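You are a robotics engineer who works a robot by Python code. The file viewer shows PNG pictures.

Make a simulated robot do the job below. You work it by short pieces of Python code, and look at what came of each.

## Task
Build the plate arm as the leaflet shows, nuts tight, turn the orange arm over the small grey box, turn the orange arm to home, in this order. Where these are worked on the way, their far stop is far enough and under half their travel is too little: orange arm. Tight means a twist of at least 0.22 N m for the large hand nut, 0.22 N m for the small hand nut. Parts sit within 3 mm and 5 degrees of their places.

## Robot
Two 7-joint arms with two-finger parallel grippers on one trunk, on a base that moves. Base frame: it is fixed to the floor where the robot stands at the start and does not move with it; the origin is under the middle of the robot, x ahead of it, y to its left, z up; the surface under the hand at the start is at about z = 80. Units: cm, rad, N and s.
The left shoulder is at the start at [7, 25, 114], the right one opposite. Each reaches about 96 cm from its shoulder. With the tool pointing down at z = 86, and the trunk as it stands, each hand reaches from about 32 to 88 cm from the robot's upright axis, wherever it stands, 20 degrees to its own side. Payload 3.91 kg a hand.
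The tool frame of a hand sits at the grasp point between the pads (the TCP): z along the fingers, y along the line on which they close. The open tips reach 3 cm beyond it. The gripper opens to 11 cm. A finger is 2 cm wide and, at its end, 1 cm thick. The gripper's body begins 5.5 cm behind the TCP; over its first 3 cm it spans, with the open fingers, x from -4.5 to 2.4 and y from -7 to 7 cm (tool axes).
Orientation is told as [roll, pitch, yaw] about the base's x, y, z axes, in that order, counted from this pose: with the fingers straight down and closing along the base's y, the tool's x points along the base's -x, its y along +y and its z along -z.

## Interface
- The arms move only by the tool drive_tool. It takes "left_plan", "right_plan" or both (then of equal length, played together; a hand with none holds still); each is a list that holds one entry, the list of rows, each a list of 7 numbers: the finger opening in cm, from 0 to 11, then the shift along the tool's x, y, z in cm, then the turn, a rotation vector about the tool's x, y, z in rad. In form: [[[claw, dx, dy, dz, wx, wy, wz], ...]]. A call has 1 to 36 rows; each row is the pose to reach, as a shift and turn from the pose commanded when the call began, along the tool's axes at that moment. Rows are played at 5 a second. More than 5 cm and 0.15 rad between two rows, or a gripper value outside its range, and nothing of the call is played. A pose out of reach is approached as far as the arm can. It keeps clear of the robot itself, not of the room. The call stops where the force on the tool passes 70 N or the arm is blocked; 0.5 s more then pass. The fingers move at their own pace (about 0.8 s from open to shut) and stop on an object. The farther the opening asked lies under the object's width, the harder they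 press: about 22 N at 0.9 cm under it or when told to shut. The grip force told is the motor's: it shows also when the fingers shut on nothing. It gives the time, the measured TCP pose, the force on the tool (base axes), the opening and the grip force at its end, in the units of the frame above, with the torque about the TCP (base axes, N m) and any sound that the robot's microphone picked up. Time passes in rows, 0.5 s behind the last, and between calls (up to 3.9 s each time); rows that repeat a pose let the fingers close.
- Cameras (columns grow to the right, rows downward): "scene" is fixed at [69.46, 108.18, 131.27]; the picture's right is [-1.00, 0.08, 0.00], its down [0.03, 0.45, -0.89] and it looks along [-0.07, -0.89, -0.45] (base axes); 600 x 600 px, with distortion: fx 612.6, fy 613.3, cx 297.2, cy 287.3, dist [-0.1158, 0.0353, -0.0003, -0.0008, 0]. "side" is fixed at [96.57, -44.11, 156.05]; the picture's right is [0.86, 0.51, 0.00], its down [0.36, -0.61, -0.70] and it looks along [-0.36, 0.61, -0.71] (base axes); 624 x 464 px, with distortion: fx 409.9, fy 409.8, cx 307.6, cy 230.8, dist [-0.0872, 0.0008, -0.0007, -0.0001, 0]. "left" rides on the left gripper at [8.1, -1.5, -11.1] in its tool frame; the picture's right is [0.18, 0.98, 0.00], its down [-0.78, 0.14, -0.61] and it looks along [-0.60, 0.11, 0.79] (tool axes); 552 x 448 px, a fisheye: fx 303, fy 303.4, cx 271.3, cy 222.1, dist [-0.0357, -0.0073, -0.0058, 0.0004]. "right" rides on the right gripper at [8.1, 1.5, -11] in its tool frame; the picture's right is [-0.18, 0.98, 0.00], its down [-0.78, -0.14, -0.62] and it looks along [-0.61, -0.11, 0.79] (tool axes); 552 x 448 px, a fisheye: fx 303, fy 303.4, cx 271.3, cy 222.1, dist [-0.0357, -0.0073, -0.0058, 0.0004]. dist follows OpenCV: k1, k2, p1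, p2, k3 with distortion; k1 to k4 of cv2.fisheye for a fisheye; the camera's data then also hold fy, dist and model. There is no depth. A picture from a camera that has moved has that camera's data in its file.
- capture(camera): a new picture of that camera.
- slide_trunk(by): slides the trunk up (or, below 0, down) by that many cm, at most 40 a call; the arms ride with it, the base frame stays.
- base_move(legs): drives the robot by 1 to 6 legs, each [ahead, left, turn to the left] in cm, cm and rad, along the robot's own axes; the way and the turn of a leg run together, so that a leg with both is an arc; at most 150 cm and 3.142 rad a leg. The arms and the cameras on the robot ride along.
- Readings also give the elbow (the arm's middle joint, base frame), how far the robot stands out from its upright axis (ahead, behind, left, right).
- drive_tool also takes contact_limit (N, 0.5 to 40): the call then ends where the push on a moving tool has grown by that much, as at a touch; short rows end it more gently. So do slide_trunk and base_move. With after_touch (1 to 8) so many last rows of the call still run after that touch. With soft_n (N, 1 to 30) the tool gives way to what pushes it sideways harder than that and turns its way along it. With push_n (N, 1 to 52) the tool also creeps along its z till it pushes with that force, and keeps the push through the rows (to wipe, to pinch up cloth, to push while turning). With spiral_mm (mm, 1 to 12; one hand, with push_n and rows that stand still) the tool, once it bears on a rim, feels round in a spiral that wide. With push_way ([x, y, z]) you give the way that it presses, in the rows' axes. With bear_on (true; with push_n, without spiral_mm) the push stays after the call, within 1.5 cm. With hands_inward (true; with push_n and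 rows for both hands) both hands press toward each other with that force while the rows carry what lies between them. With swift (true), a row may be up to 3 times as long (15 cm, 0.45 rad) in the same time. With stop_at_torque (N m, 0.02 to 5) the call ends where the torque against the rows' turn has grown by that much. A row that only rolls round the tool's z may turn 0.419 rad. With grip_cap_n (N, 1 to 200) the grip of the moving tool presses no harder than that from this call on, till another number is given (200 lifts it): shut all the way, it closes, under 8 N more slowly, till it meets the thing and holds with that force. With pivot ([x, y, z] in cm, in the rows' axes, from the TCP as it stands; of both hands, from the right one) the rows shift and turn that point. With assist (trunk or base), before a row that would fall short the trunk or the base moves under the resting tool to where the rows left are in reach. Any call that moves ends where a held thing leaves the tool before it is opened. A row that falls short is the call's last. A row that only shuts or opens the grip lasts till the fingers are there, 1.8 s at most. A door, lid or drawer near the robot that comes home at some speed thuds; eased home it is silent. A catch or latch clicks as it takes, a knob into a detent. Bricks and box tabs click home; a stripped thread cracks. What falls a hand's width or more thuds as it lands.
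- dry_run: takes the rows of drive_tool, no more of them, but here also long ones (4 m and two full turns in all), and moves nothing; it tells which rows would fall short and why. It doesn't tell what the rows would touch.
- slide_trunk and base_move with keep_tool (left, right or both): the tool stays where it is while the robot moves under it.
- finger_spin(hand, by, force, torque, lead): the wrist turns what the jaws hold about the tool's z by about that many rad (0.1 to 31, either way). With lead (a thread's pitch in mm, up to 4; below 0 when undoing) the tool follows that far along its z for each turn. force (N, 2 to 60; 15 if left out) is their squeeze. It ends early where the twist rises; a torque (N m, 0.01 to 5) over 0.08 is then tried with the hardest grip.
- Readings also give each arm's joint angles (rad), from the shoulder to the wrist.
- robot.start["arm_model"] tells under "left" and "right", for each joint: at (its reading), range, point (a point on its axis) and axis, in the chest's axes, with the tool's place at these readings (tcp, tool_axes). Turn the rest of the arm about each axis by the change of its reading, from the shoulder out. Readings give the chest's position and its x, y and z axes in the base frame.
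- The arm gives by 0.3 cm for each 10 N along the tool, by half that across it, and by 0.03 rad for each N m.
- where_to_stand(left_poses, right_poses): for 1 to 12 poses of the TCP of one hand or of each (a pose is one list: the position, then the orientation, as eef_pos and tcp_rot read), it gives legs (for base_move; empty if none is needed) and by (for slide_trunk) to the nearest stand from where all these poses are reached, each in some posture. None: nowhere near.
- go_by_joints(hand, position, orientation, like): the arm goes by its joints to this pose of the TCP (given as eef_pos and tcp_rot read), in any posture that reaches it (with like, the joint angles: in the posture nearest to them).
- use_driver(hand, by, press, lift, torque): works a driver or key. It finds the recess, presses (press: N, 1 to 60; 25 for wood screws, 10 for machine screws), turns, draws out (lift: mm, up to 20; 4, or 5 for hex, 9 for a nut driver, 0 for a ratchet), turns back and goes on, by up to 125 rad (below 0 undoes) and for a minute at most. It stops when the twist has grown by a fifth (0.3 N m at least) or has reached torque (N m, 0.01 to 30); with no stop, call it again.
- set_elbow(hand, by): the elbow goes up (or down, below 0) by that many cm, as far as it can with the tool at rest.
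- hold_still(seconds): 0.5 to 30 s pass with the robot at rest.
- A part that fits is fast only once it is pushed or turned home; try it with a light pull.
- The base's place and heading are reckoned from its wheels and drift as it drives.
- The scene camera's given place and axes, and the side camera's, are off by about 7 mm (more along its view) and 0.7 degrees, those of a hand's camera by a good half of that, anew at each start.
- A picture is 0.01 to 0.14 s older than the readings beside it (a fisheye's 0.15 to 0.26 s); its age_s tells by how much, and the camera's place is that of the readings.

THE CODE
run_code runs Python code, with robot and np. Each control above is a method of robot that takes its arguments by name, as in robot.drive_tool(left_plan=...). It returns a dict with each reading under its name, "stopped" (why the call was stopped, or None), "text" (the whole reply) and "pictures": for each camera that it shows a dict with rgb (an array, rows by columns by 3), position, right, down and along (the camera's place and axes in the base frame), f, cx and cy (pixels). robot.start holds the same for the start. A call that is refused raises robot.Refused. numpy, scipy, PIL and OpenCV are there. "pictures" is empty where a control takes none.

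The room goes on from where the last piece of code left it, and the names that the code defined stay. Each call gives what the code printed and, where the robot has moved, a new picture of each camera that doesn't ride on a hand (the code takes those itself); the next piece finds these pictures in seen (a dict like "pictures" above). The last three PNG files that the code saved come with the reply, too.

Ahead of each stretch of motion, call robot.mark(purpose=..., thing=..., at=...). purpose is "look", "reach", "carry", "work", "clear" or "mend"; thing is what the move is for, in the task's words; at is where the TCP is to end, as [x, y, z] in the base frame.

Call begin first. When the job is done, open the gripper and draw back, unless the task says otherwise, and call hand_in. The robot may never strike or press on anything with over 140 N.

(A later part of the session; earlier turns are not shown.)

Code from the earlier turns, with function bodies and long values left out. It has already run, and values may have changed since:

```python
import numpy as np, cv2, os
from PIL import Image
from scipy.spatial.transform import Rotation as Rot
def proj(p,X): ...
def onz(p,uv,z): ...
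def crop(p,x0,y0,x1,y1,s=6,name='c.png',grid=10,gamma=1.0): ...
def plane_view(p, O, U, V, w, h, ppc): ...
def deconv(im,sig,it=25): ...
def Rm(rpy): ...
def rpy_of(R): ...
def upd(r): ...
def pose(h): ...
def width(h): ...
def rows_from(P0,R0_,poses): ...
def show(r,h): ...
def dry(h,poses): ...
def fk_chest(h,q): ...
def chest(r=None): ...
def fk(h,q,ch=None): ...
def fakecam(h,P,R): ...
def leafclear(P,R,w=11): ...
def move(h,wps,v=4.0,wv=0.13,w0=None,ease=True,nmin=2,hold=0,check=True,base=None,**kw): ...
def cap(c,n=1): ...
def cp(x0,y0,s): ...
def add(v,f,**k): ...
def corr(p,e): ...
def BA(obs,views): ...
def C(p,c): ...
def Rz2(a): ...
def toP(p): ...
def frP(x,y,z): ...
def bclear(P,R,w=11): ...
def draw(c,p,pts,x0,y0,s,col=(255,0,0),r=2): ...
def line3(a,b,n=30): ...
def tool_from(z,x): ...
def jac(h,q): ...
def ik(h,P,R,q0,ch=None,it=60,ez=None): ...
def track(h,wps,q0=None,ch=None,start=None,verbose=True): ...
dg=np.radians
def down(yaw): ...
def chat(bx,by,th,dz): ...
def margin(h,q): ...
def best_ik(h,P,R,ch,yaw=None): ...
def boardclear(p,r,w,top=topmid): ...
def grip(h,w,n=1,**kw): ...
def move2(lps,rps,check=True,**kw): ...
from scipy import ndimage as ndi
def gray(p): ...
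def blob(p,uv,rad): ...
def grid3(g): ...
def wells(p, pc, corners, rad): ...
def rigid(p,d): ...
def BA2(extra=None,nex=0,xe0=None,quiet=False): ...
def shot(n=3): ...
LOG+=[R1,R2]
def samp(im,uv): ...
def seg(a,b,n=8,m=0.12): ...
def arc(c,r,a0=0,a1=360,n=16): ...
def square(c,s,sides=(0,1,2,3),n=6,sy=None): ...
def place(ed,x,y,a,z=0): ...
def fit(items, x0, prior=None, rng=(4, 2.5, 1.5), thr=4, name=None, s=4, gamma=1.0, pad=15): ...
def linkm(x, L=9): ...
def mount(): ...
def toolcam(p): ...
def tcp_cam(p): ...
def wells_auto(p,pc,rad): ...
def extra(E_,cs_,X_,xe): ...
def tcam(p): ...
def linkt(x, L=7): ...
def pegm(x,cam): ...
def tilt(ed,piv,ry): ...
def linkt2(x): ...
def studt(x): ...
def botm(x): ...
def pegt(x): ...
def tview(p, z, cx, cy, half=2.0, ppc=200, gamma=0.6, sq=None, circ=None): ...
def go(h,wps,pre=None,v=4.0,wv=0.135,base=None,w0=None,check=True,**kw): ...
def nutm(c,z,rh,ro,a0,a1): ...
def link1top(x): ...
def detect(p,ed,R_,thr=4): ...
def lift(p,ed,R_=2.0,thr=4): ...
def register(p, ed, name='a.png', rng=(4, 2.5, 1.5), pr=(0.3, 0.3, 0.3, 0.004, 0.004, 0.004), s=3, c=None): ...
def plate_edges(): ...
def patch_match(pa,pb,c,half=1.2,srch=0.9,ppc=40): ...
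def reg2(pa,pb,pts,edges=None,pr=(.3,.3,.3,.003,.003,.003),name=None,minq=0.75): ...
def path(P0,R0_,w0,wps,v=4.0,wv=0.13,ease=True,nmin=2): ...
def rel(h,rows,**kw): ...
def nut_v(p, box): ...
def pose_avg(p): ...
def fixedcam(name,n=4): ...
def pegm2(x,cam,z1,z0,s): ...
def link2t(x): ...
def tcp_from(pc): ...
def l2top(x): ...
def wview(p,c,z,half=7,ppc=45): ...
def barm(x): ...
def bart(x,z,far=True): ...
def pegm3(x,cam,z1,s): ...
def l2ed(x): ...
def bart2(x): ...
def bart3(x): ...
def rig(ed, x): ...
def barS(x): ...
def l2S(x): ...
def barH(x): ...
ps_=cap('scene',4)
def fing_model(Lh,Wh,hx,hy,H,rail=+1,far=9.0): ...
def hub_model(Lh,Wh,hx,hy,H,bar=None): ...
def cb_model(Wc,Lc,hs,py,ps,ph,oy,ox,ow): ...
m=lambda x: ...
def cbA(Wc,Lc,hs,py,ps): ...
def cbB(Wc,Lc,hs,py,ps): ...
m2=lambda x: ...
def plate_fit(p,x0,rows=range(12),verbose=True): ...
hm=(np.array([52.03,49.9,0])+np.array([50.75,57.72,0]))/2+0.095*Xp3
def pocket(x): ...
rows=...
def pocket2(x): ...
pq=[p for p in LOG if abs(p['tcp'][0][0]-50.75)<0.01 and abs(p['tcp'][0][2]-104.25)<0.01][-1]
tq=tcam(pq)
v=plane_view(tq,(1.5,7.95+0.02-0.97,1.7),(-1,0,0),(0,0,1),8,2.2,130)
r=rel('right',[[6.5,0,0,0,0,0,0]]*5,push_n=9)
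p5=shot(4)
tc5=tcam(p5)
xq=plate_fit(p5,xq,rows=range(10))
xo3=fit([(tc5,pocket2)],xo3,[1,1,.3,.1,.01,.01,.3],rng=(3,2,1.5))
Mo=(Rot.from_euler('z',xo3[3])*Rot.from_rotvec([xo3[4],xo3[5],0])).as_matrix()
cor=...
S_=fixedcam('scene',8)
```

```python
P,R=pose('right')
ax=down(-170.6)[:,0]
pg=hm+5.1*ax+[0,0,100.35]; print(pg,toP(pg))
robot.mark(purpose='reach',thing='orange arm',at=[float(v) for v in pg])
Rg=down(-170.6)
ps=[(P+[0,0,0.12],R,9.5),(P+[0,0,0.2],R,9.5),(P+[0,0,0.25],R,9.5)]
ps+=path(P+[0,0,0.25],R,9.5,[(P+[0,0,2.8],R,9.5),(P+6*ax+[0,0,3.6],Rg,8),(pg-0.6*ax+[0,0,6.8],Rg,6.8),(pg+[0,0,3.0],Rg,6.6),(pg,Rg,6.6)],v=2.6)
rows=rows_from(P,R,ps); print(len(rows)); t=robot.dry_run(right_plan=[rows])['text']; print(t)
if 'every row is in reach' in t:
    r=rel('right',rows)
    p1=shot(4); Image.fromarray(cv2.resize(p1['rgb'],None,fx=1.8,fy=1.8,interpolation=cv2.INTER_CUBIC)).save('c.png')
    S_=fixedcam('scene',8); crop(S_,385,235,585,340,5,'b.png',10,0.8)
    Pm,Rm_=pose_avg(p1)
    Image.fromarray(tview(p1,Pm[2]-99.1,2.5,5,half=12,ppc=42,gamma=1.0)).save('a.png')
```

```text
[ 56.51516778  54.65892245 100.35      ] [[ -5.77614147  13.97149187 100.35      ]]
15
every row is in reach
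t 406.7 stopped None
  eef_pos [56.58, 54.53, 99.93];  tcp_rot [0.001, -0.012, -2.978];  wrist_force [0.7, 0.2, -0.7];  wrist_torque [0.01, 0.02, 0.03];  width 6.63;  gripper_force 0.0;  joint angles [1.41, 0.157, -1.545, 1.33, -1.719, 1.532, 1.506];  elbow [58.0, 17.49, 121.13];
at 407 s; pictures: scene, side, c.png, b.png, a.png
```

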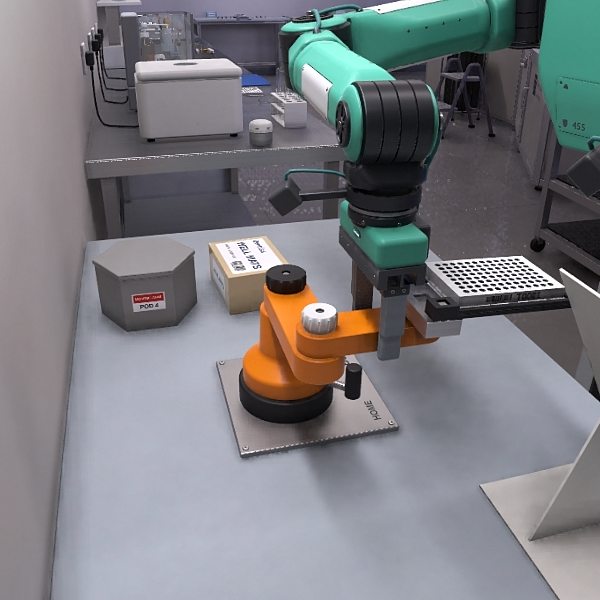

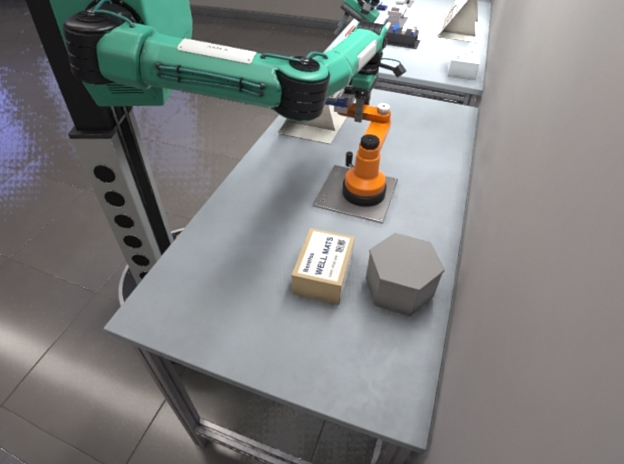

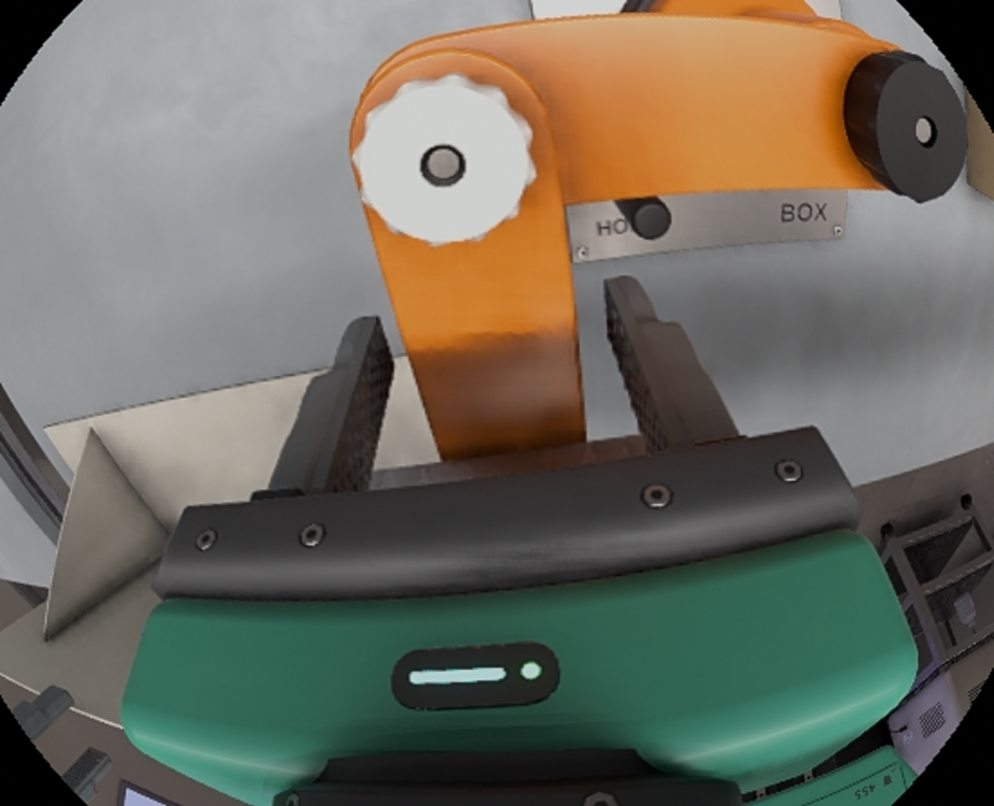

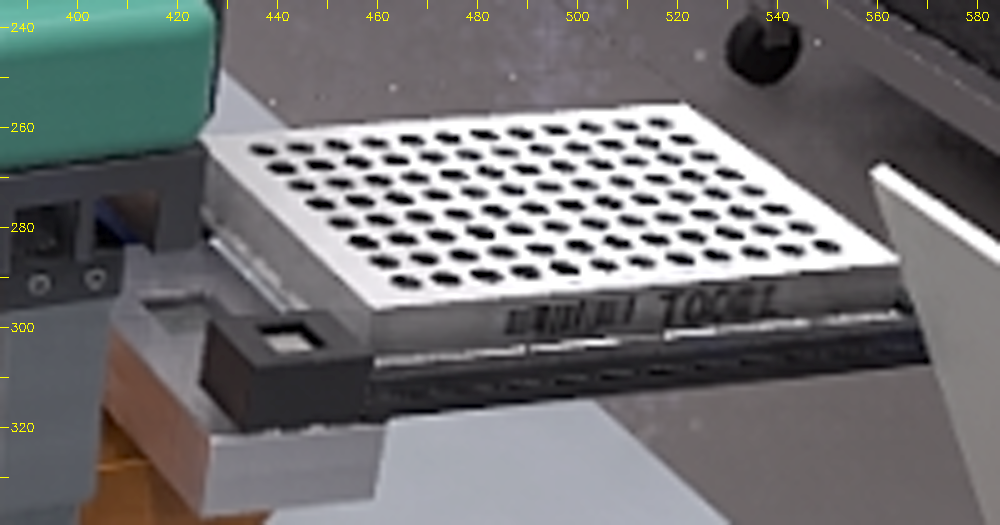

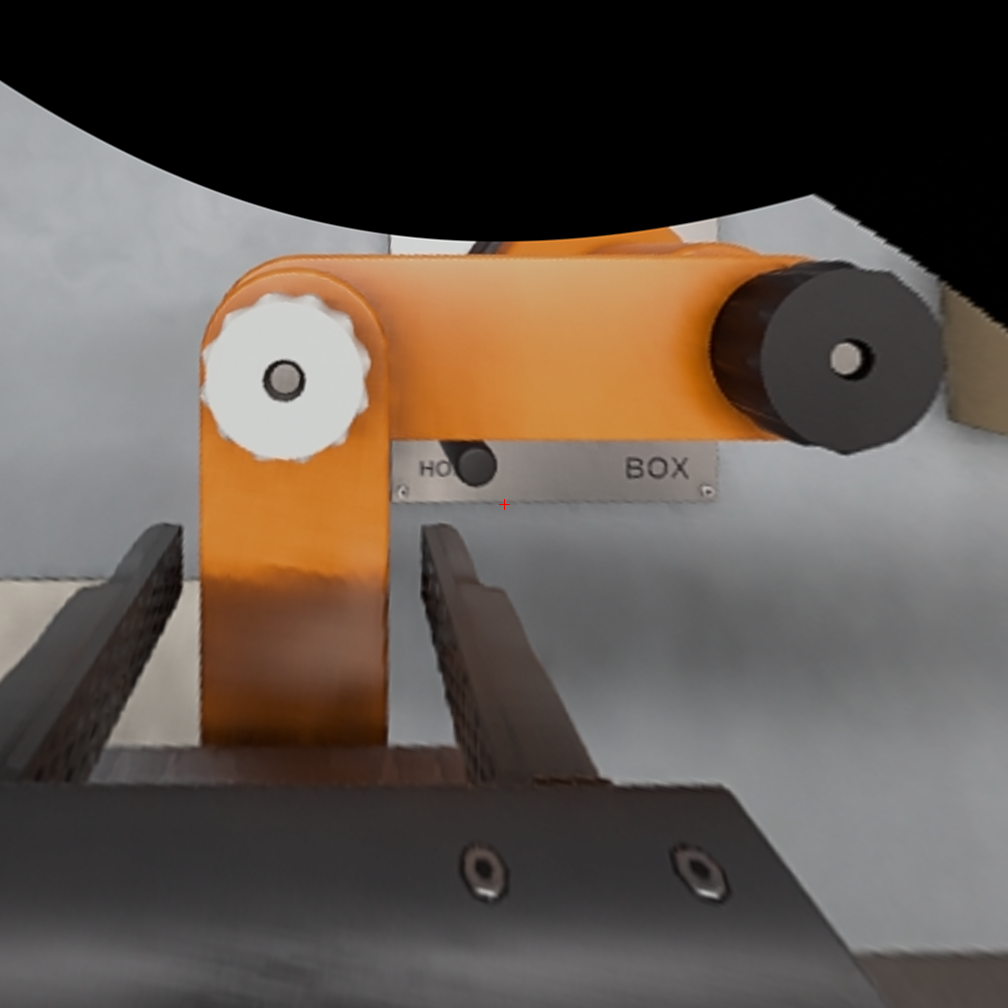

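```python
Snow=fixedcam('scene',16)
def cmp(a,b,box,s,name,g=0.7):
    c1=crop(a,*box,s,None,10,g); c2=crop(b,*box,s,None,10,g); Image.fromarray(np.concatenate([c1,np.zeros((4,c1.shape[1],3),np.uint8),c2],0)).save(name)
cmp(ps_,Snow,(395,290,485,348),10,'a.png')
crop(Snow,420,245,580,345,7,'b.png',10,0.55)
def wells_world(cam,x0):
    g=np.array([[(5.5-i)*0.9,(j-3.5)*0.9,0] for i in range(12) for j in range(8)]); x=np.array(x0,float)
    gray=ndi.gaussian_filter(cam['rgb'].astype(float).mean(2),0.8)
    def cost(x):
        M=(Rot.from_euler('z',x[3])*Rot.from_rotvec([x[4],x[5],0])).as_matrix(); u=proj(cam,g@M.T+x[:3])
        return ndi.map_coordinates(gray,[u[:,1],u[:,0]],order=3).mean()
    from scipy.optimize import minimize
    best=None
    for ry in (0,-0.03,-0.06):
        x[5]=ry; sc=np.array([.1,.1,.1,.01,.01,.01])
        so=minimize(lambda z:cost(x+z*sc),np.zeros(6),method='Powell')
        if best is None or so.fun<best[0]: best=(so.fun,x+so.x*sc)
    return best
# start from the corners
cc=onz(Snow,[(458.4,295.6),(564,286.3),(522,255.2)],102.5); print(cc.round(2))
c0=(cc[0]+cc[2])/2
b=wells_world(Snow,[c0[0],c0[1],102.4,dg(9.4),0,0]); print(b[0],b[1].round(3),toP(b[1][:3]),np.degrees(b[1][3:]).round(2))
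```

```text
[[ 48.85  56.98 102.5 ]
 [ 37.24  55.88 102.5 ]
 [ 38.39  48.04 102.5 ]]
72.49641831805307 [ 4.35260e+01  5.23330e+01  1.02395e+02  1.66000e-01 -1.00000e-03
 -4.10000e-02] [[-18.97122753  13.86113598 102.39515721]] [ 9.49 -0.04 -2.35]
at 407 s; pictures: a.png, b.png
```

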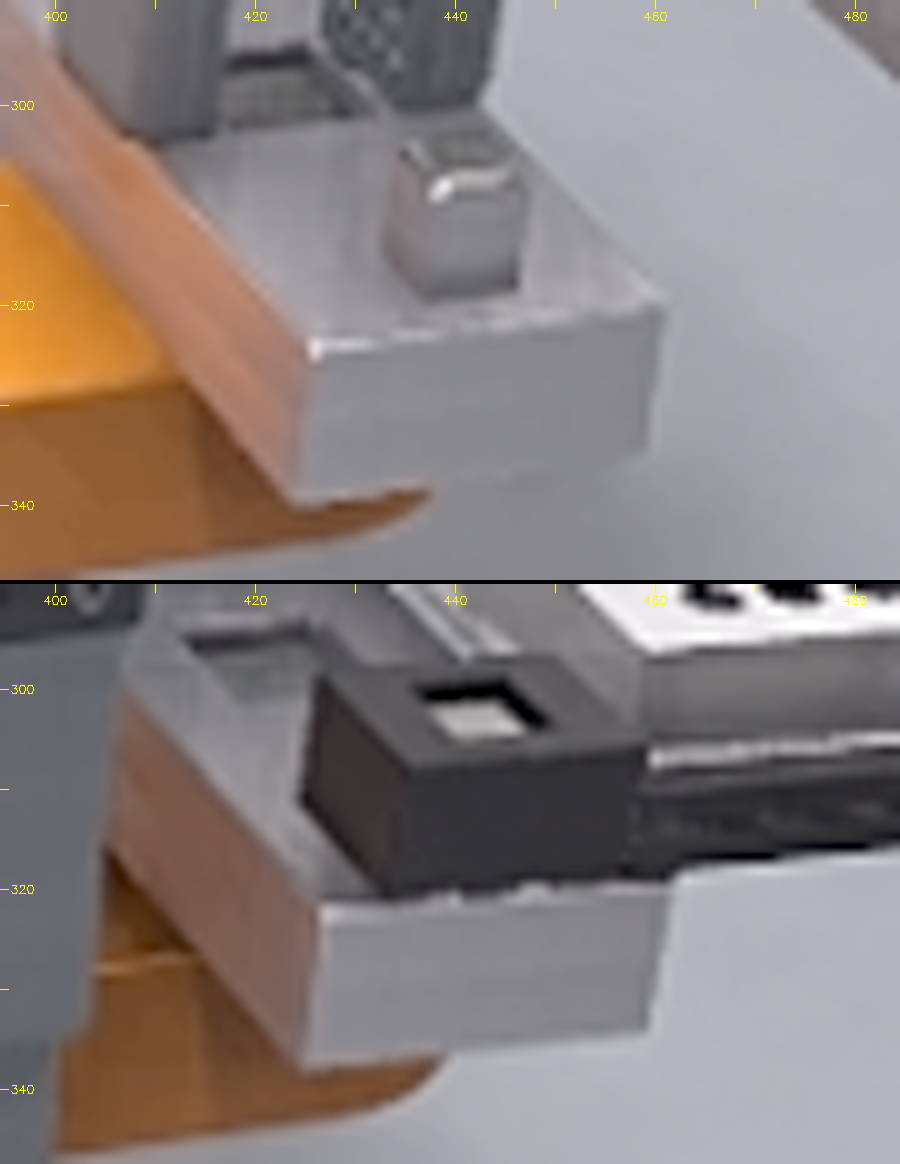

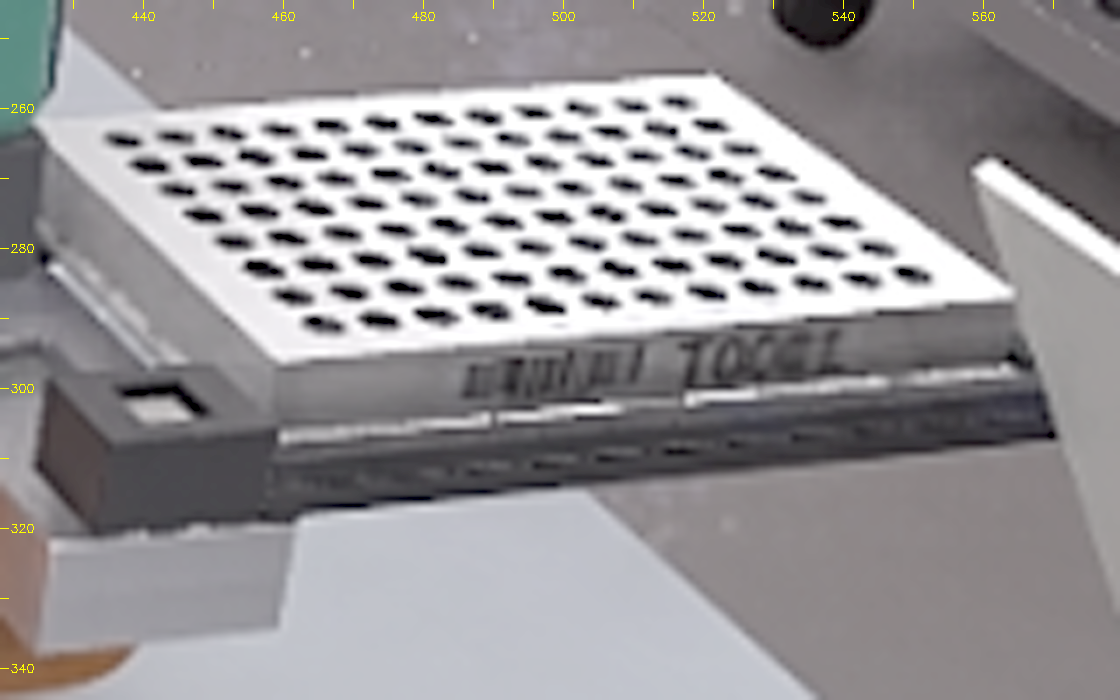

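```python
P,R=pose('right')
pq=hm+0.5*ax+[0,0,104.6]; print(pq,toP(pq))
robot.mark(purpose='mend',thing='grey crossbar',at=[float(pq[0]),float(pq[1]),103.9])
r=move('right',[(P+[0,0,3.0],Rg,6.2),(P-0.4*ax+[0,0,5.8],Rg,2.4),(pq+1.0*ax+[0,0,1.4],Rg,1.9),(pq,Rg,1.9)],v=2.0,w0=6.6)
p2=shot(4); Image.fromarray(cv2.resize(p2['rgb'],None,fx=1.8,fy=1.8,interpolation=cv2.INTER_CUBIC)).save('c.png')
Pm,Rm_=pose_avg(p2)
Image.fromarray(tview(p2,Pm[2]-100.95,-1.5,0,half=6.5,ppc=75,gamma=0.8)).save('a.png')
S_=fixedcam('scene',8); crop(S_,385,235,585,345,5,'b.png',10,0.8);
```

```text
[ 51.97693584  53.90762302 104.6       ] [[-10.3760898   13.99329574 104.6       ]]
t 408.9 stopped None
  eef_pos [51.76, 53.82, 104.59];  tcp_rot [0.003, 0.002, -2.977];  wrist_force [-0.7, 0.1, 0.0];  wrist_torque [0.03, -0.03, 0.03];  width 1.86;  gripper_force 0.2;  joint angles [1.463, 0.164, -1.517, 1.485, -1.688, 1.599, 1.649];  elbow [58.17, 17.06, 123.15];
at 409 s; pictures: scene, side, c.png, a.png, b.png
```

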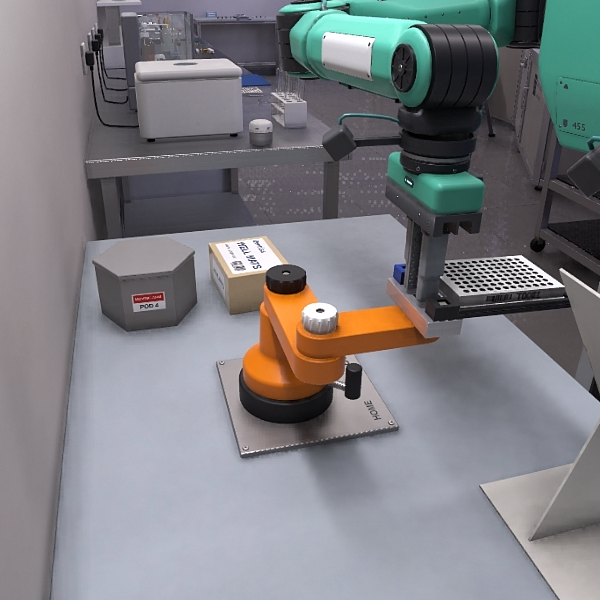

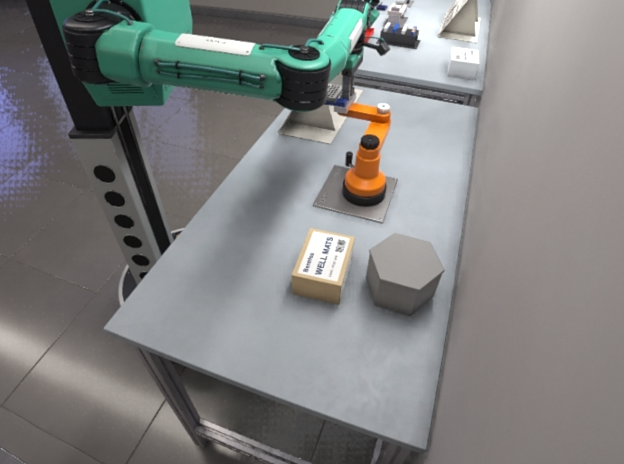

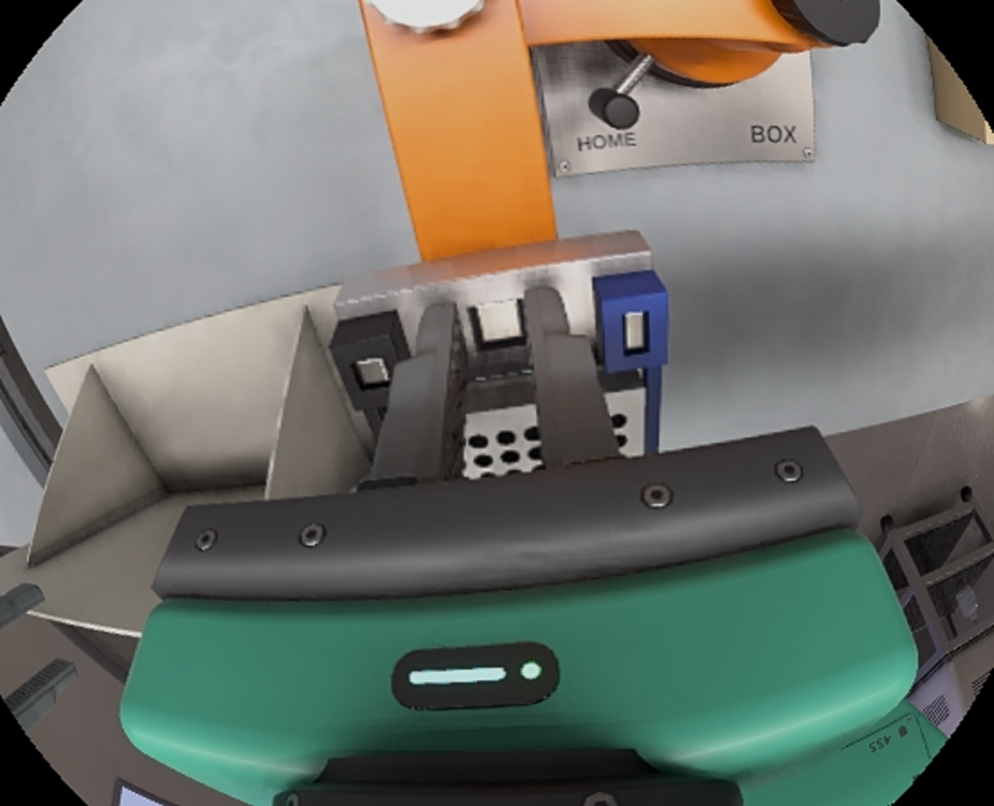

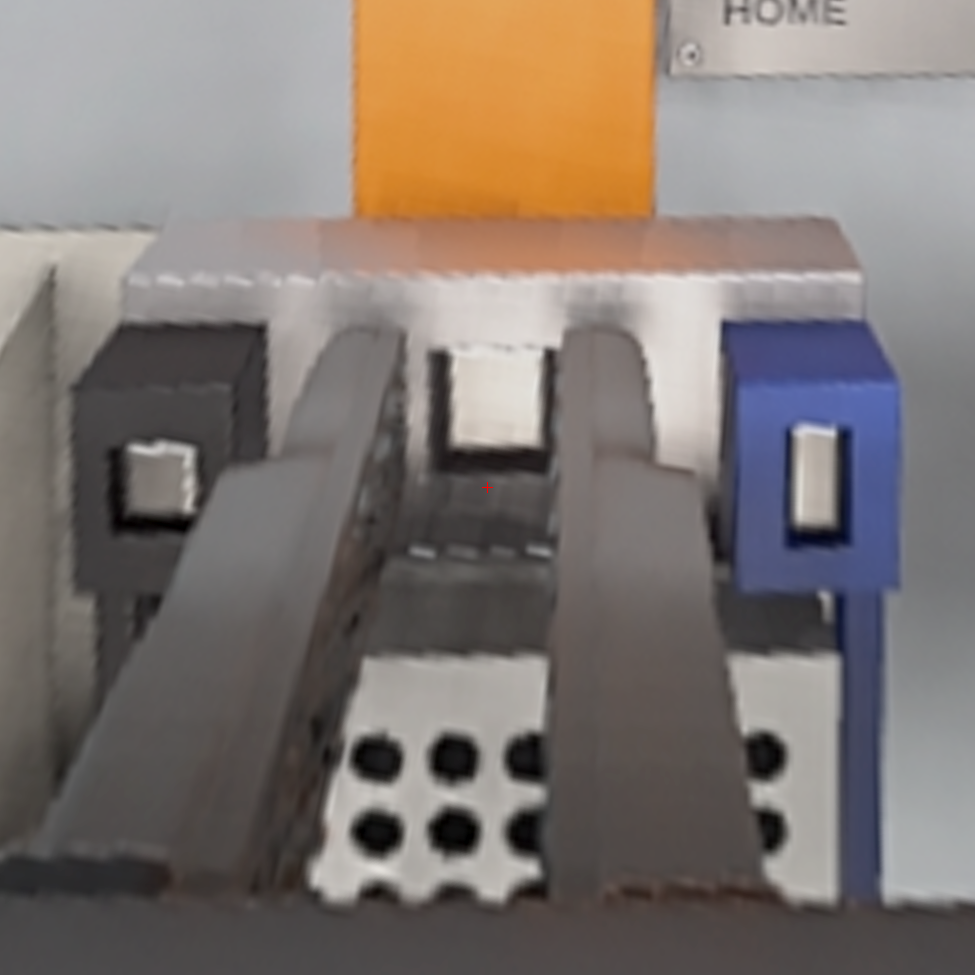

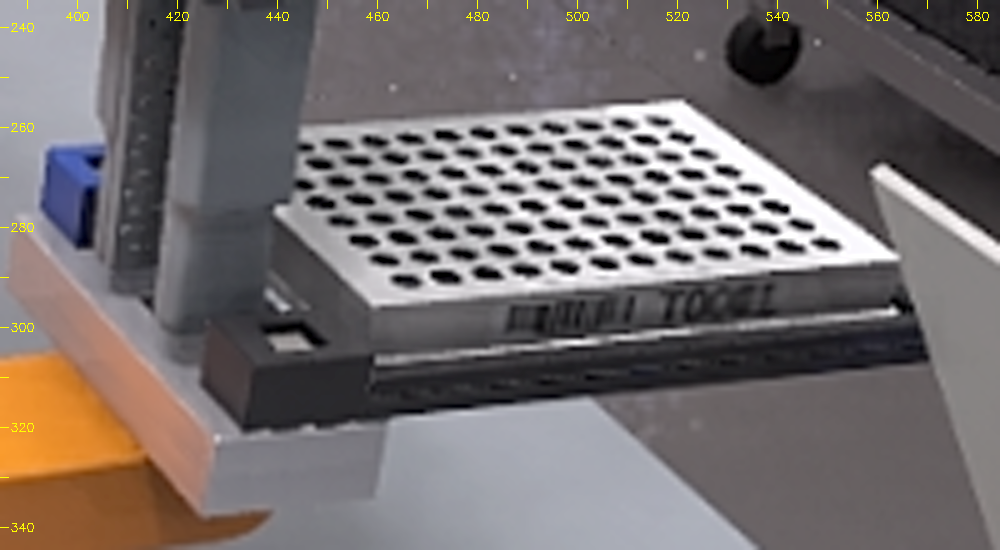

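```python
r=rel('right',[[1.9,-0.05,0.1,dz,0,0,0] for dz in (0.25,0.45,0.62,0.78,0.92)],contact_limit=5); print(r.get('heard'))
r=rel('right',[[1.9,0,0,0,0,0,0]]*9,push_n=25); print(r.get('heard'))
Snow=fixedcam('scene',10); crop(Snow,385,235,585,345,5,'b.png',10,0.8)
cmp(ps_,Snow,(395,290,485,348),10,'a.png')
b=wells_world(Snow,[43.6,52.35,102.6,dg(9.4),0,0]); print(b[0],b[1].round(3),toP(b[1][:3]),np.degrees(b[1][3:]).round(2))
```

```text
t 410.6 stopped stopped in row 5 (right hand): the force on the tool changed by as much as was asked; the commanded pose now lies on the row's line, as far along as the tool got
  eef_pos [51.76, 53.8, 104.05];  tcp_rot [0.003, 0.002, -2.977];  wrist_force [0.8, 0.2, -0.5];  wrist_torque [0.01, 0.02, 0.02];  width 1.86;  gripper_force 0.0;  joint angles [1.456, 0.164, -1.522, 1.485, -1.695, 1.592, 1.648];  elbow [58.26, 17.11, 122.78];
None
t 412.5 stopped None
  eef_pos [51.8, 53.95, 103.97];  tcp_rot [0.002, 0.008, -2.978];  wrist_force [-0.7, 0.8, 24.3];  wrist_torque [-0.17, 0.01, -0.03];  width 1.83;  gripper_force 0.1;  joint angles [1.452, 0.162, -1.524, 1.478, -1.7, 1.588, 1.644];  elbow [58.21, 17.07, 122.38];
None
49.85274153062642 [ 4.36590e+01  5.24960e+01  1.02598e+02  1.69000e-01 -5.00000e-03
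 -8.00000e-03] [[-18.8134271   13.99895799 102.59844698]] [ 9.66 -0.28 -0.45]
at 413 s; pictures: scene, side, b.png, a.png
```

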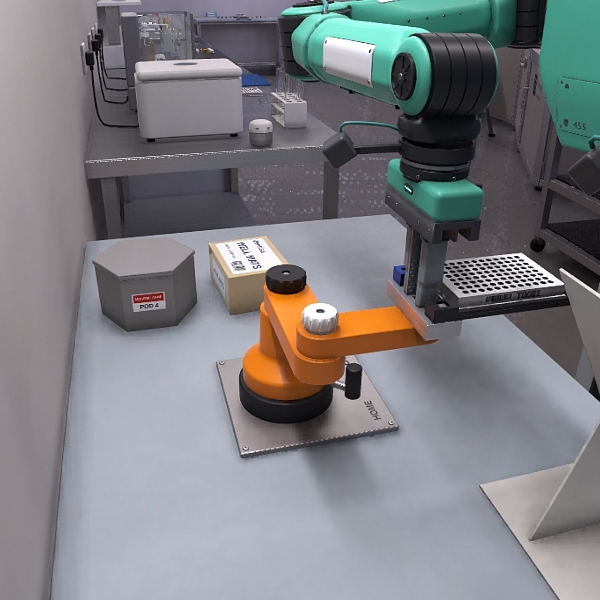

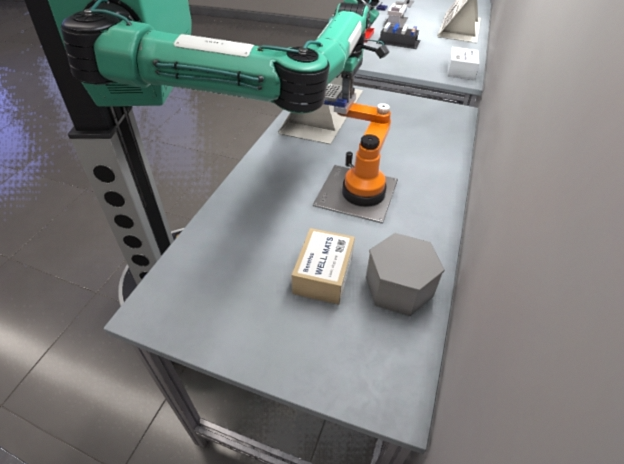

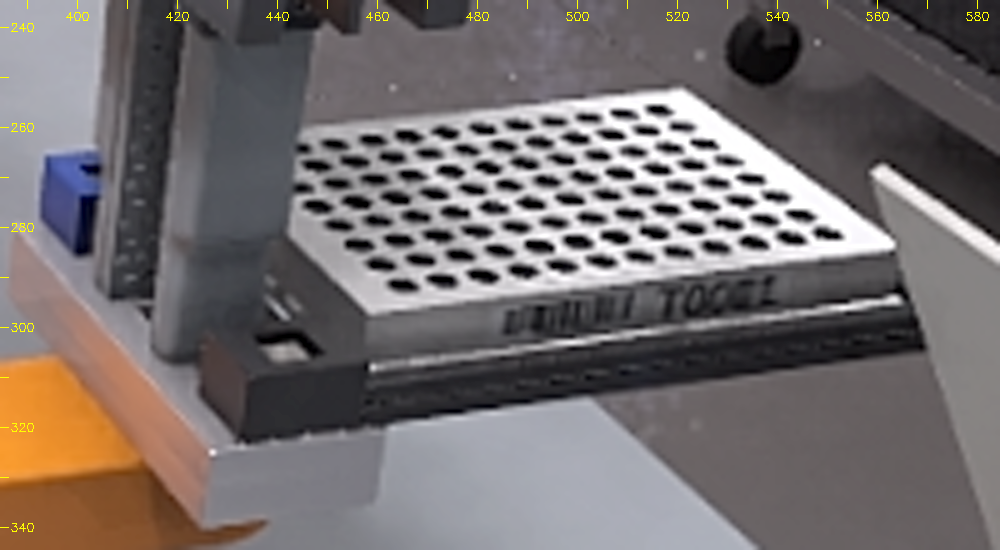

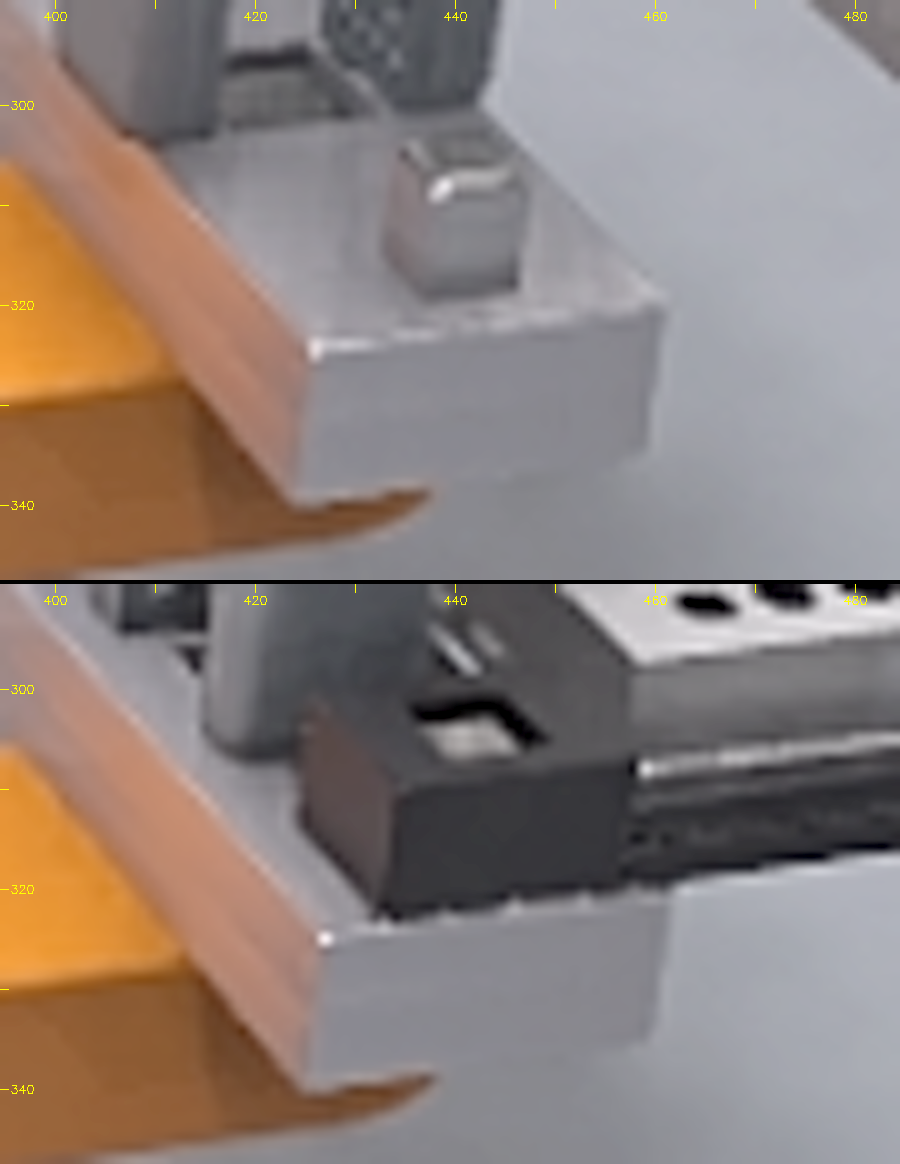

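```python
r=rel('right',[[1.9,0,0,0,0,0,0]]*7,push_n=35); print(r.get('heard')); print(r['text'][-900:])
Snow=fixedcam('scene',10); 
cmp(ps_,Snow,(395,290,485,348),10,'a.png')
b=wells_world(Snow,[43.6,52.35,102.6,dg(9.4),0,0]); print(b[0],b[1].round(3),toP(b[1][:3]),np.degrees(b[1][3:]).round(2))
p3=shot(6); Pm,Rm_=pose_avg(p3)
Image.fromarray(tview(p3,3.0,-1.0,0,half=5.5,ppc=90,gamma=0.7)).save('b.png')
```

```text
t 414.1 stopped None
  eef_pos [51.8, 53.98, 103.93];  tcp_rot [0.003, 0.01, -2.98];  wrist_force [-0.5, -0.9, 34.8];  wrist_torque [-0.29, -0.03, -0.06];  width 1.83;  gripper_force 0.0;  joint angles [1.45, 0.161, -1.525, 1.473, -1.702, 1.588, 1.642];  elbow [58.24, 17.59, 122.85];
None
ce: [-0.2, 0.2, 0.6]
left_mean force: [0.33, -0.02, -0.08]
left_wrist_torque: [0.03, 0.03, -0.04]
left_width: 3.99
left_gripper_force: 0.0
left_joint angles: [1.672, 0.789, -1.747, 1.421, 1.815, -1.974, 1.895]
left_elbow: [10.64, 84.07, 130.16]
right_eef_pos: [51.8, 53.98, 103.93]
right_tcp_rot: [0.003, 0.01, -2.98]
right_wrist_force: [-0.5, -0.9, 34.8]
right_mean force: [-0.14, -1.07, 33.3]
right_wrist_torque: [-0.29, -0.03, -0.06]
right_width: 1.83
right_gripper_force: 0.0
right_joint angles: [1.45, 0.161, -1.525, 1.473, -1.702, 1.588, 1.642]
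right_elbow: [58.24, 17.59, 122.85]
right joints allow a turn about the tool's z of: [1.396, -4.538]
trunk travel left (down, up): [-70.8, 23.2]
robot x, y, heading: [3.34, 20.73, 0.494]
stands out: [74.4, 29.0, 59.9, 35.8]
chest position: [3.44, 21.2, 127.39]
chest axes: [[0.8794, 0.476, -0.0014], [-0.476, 0.8794, -0.0009], [0.0008, 0.0015, 1.0]]
49.844221123142034 [ 4.37110e+01  5.26440e+01  1.02595e+02  1.68000e-01 -5.00000e-03
 -1.10000e-02] [[-18.73667341  14.13657869 102.59545269]] [ 9.65 -0.3  -0.64]
at 414 s; pictures: scene, side, a.png, b.png
```

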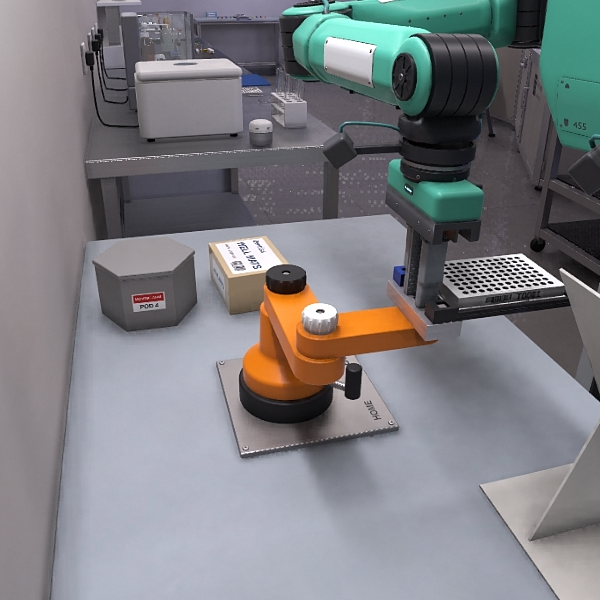

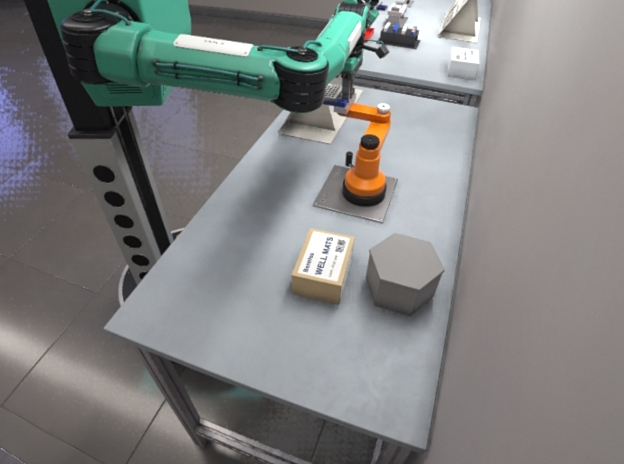

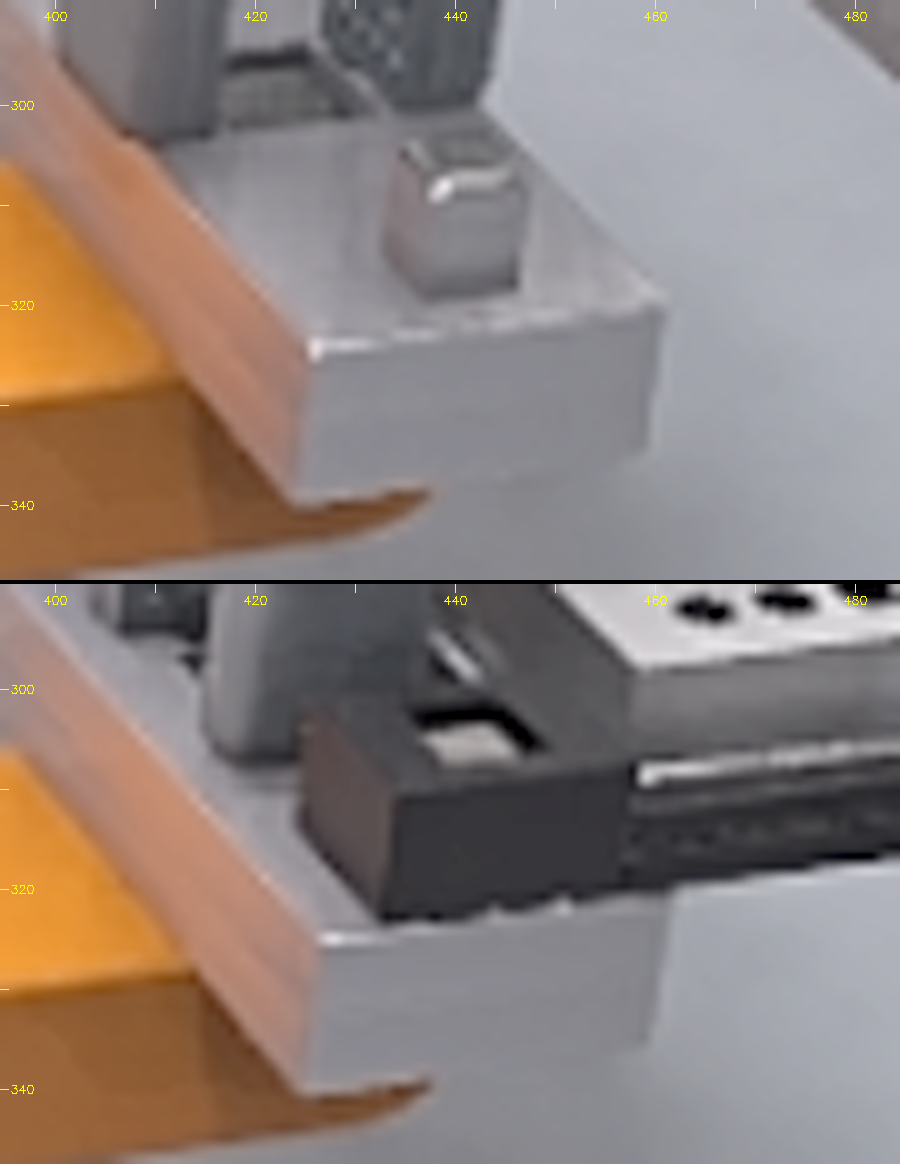

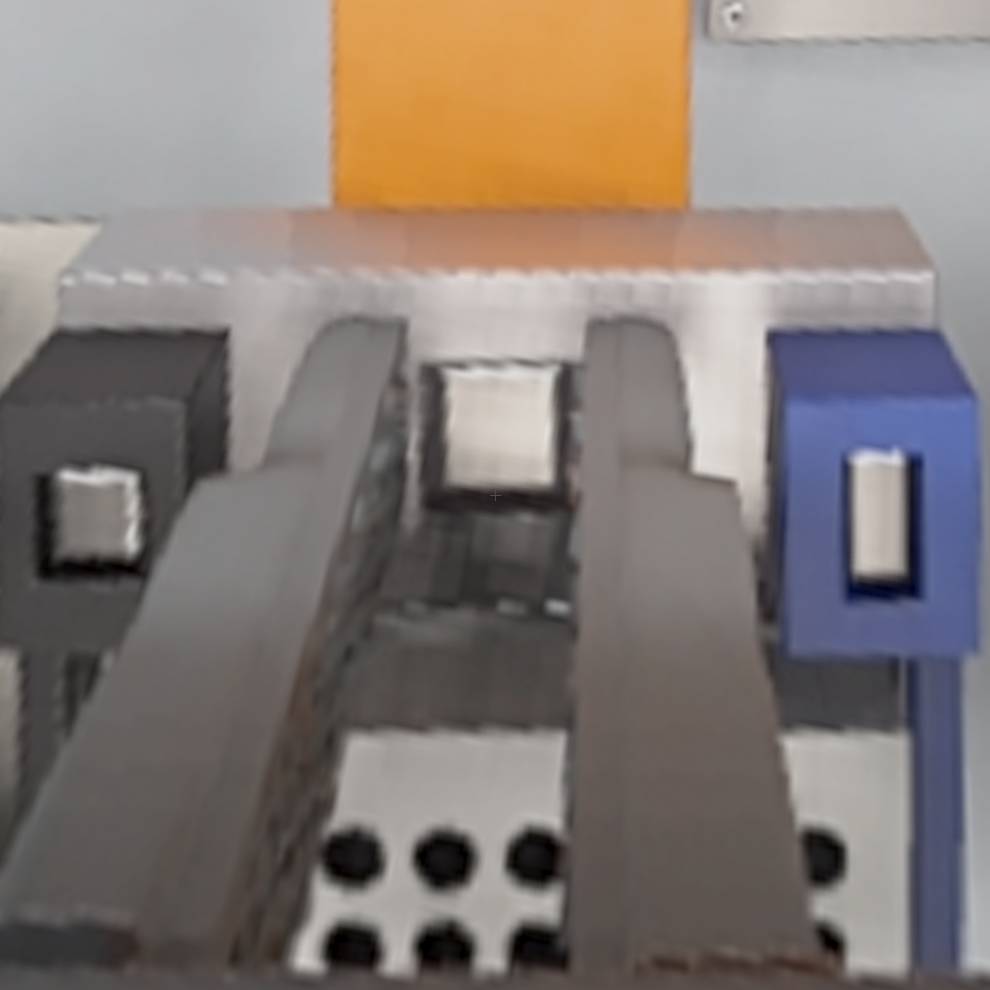

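```python
r=rel('right',[[1.9,0,0,dz,0,0,0] for dz in (-0.3,-0.7,-1.2,-1.8,-2.3,-2.5,-2.5)]); print(r.get('heard'))
Snow=fixedcam('scene',10); 
cmp(ps_,Snow,(395,290,485,348),10,'a.png')
b=wells_world(Snow,[43.6,52.35,102.6,dg(9.4),0,0]); print(b[0],b[1].round(3),toP(b[1][:3]),np.degrees(b[1][3:]).round(2))
p3=shot(6); Pm,Rm_=pose_avg(p3)
Image.fromarray(tview(p3,Pm[2]-100.9,-1.0,0,half=5.5,ppc=90,gamma=0.7)).save('b.png')
```

```text
t 415.6 stopped None
  eef_pos [51.9, 53.82, 104.8];  tcp_rot [0.002, 0.002, -2.976];  wrist_force [0.5, -0.2, 0.3];  wrist_torque [-0.07, 0.03, 0.03];  width 1.84;  gripper_force 0.0;  joint angles [1.464, 0.168, -1.515, 1.492, -1.686, 1.602, 1.651];  elbow [58.19, 17.27, 123.13];
None
49.12270732348539 [ 4.35870e+01  5.22610e+01  1.02607e+02  1.66000e-01 -3.00000e-03
 -2.00000e-03] [[-18.92381545  13.77961291 102.60656997]] [ 9.5  -0.17 -0.13]
at 416 s; pictures: scene, side, a.png, b.png
```

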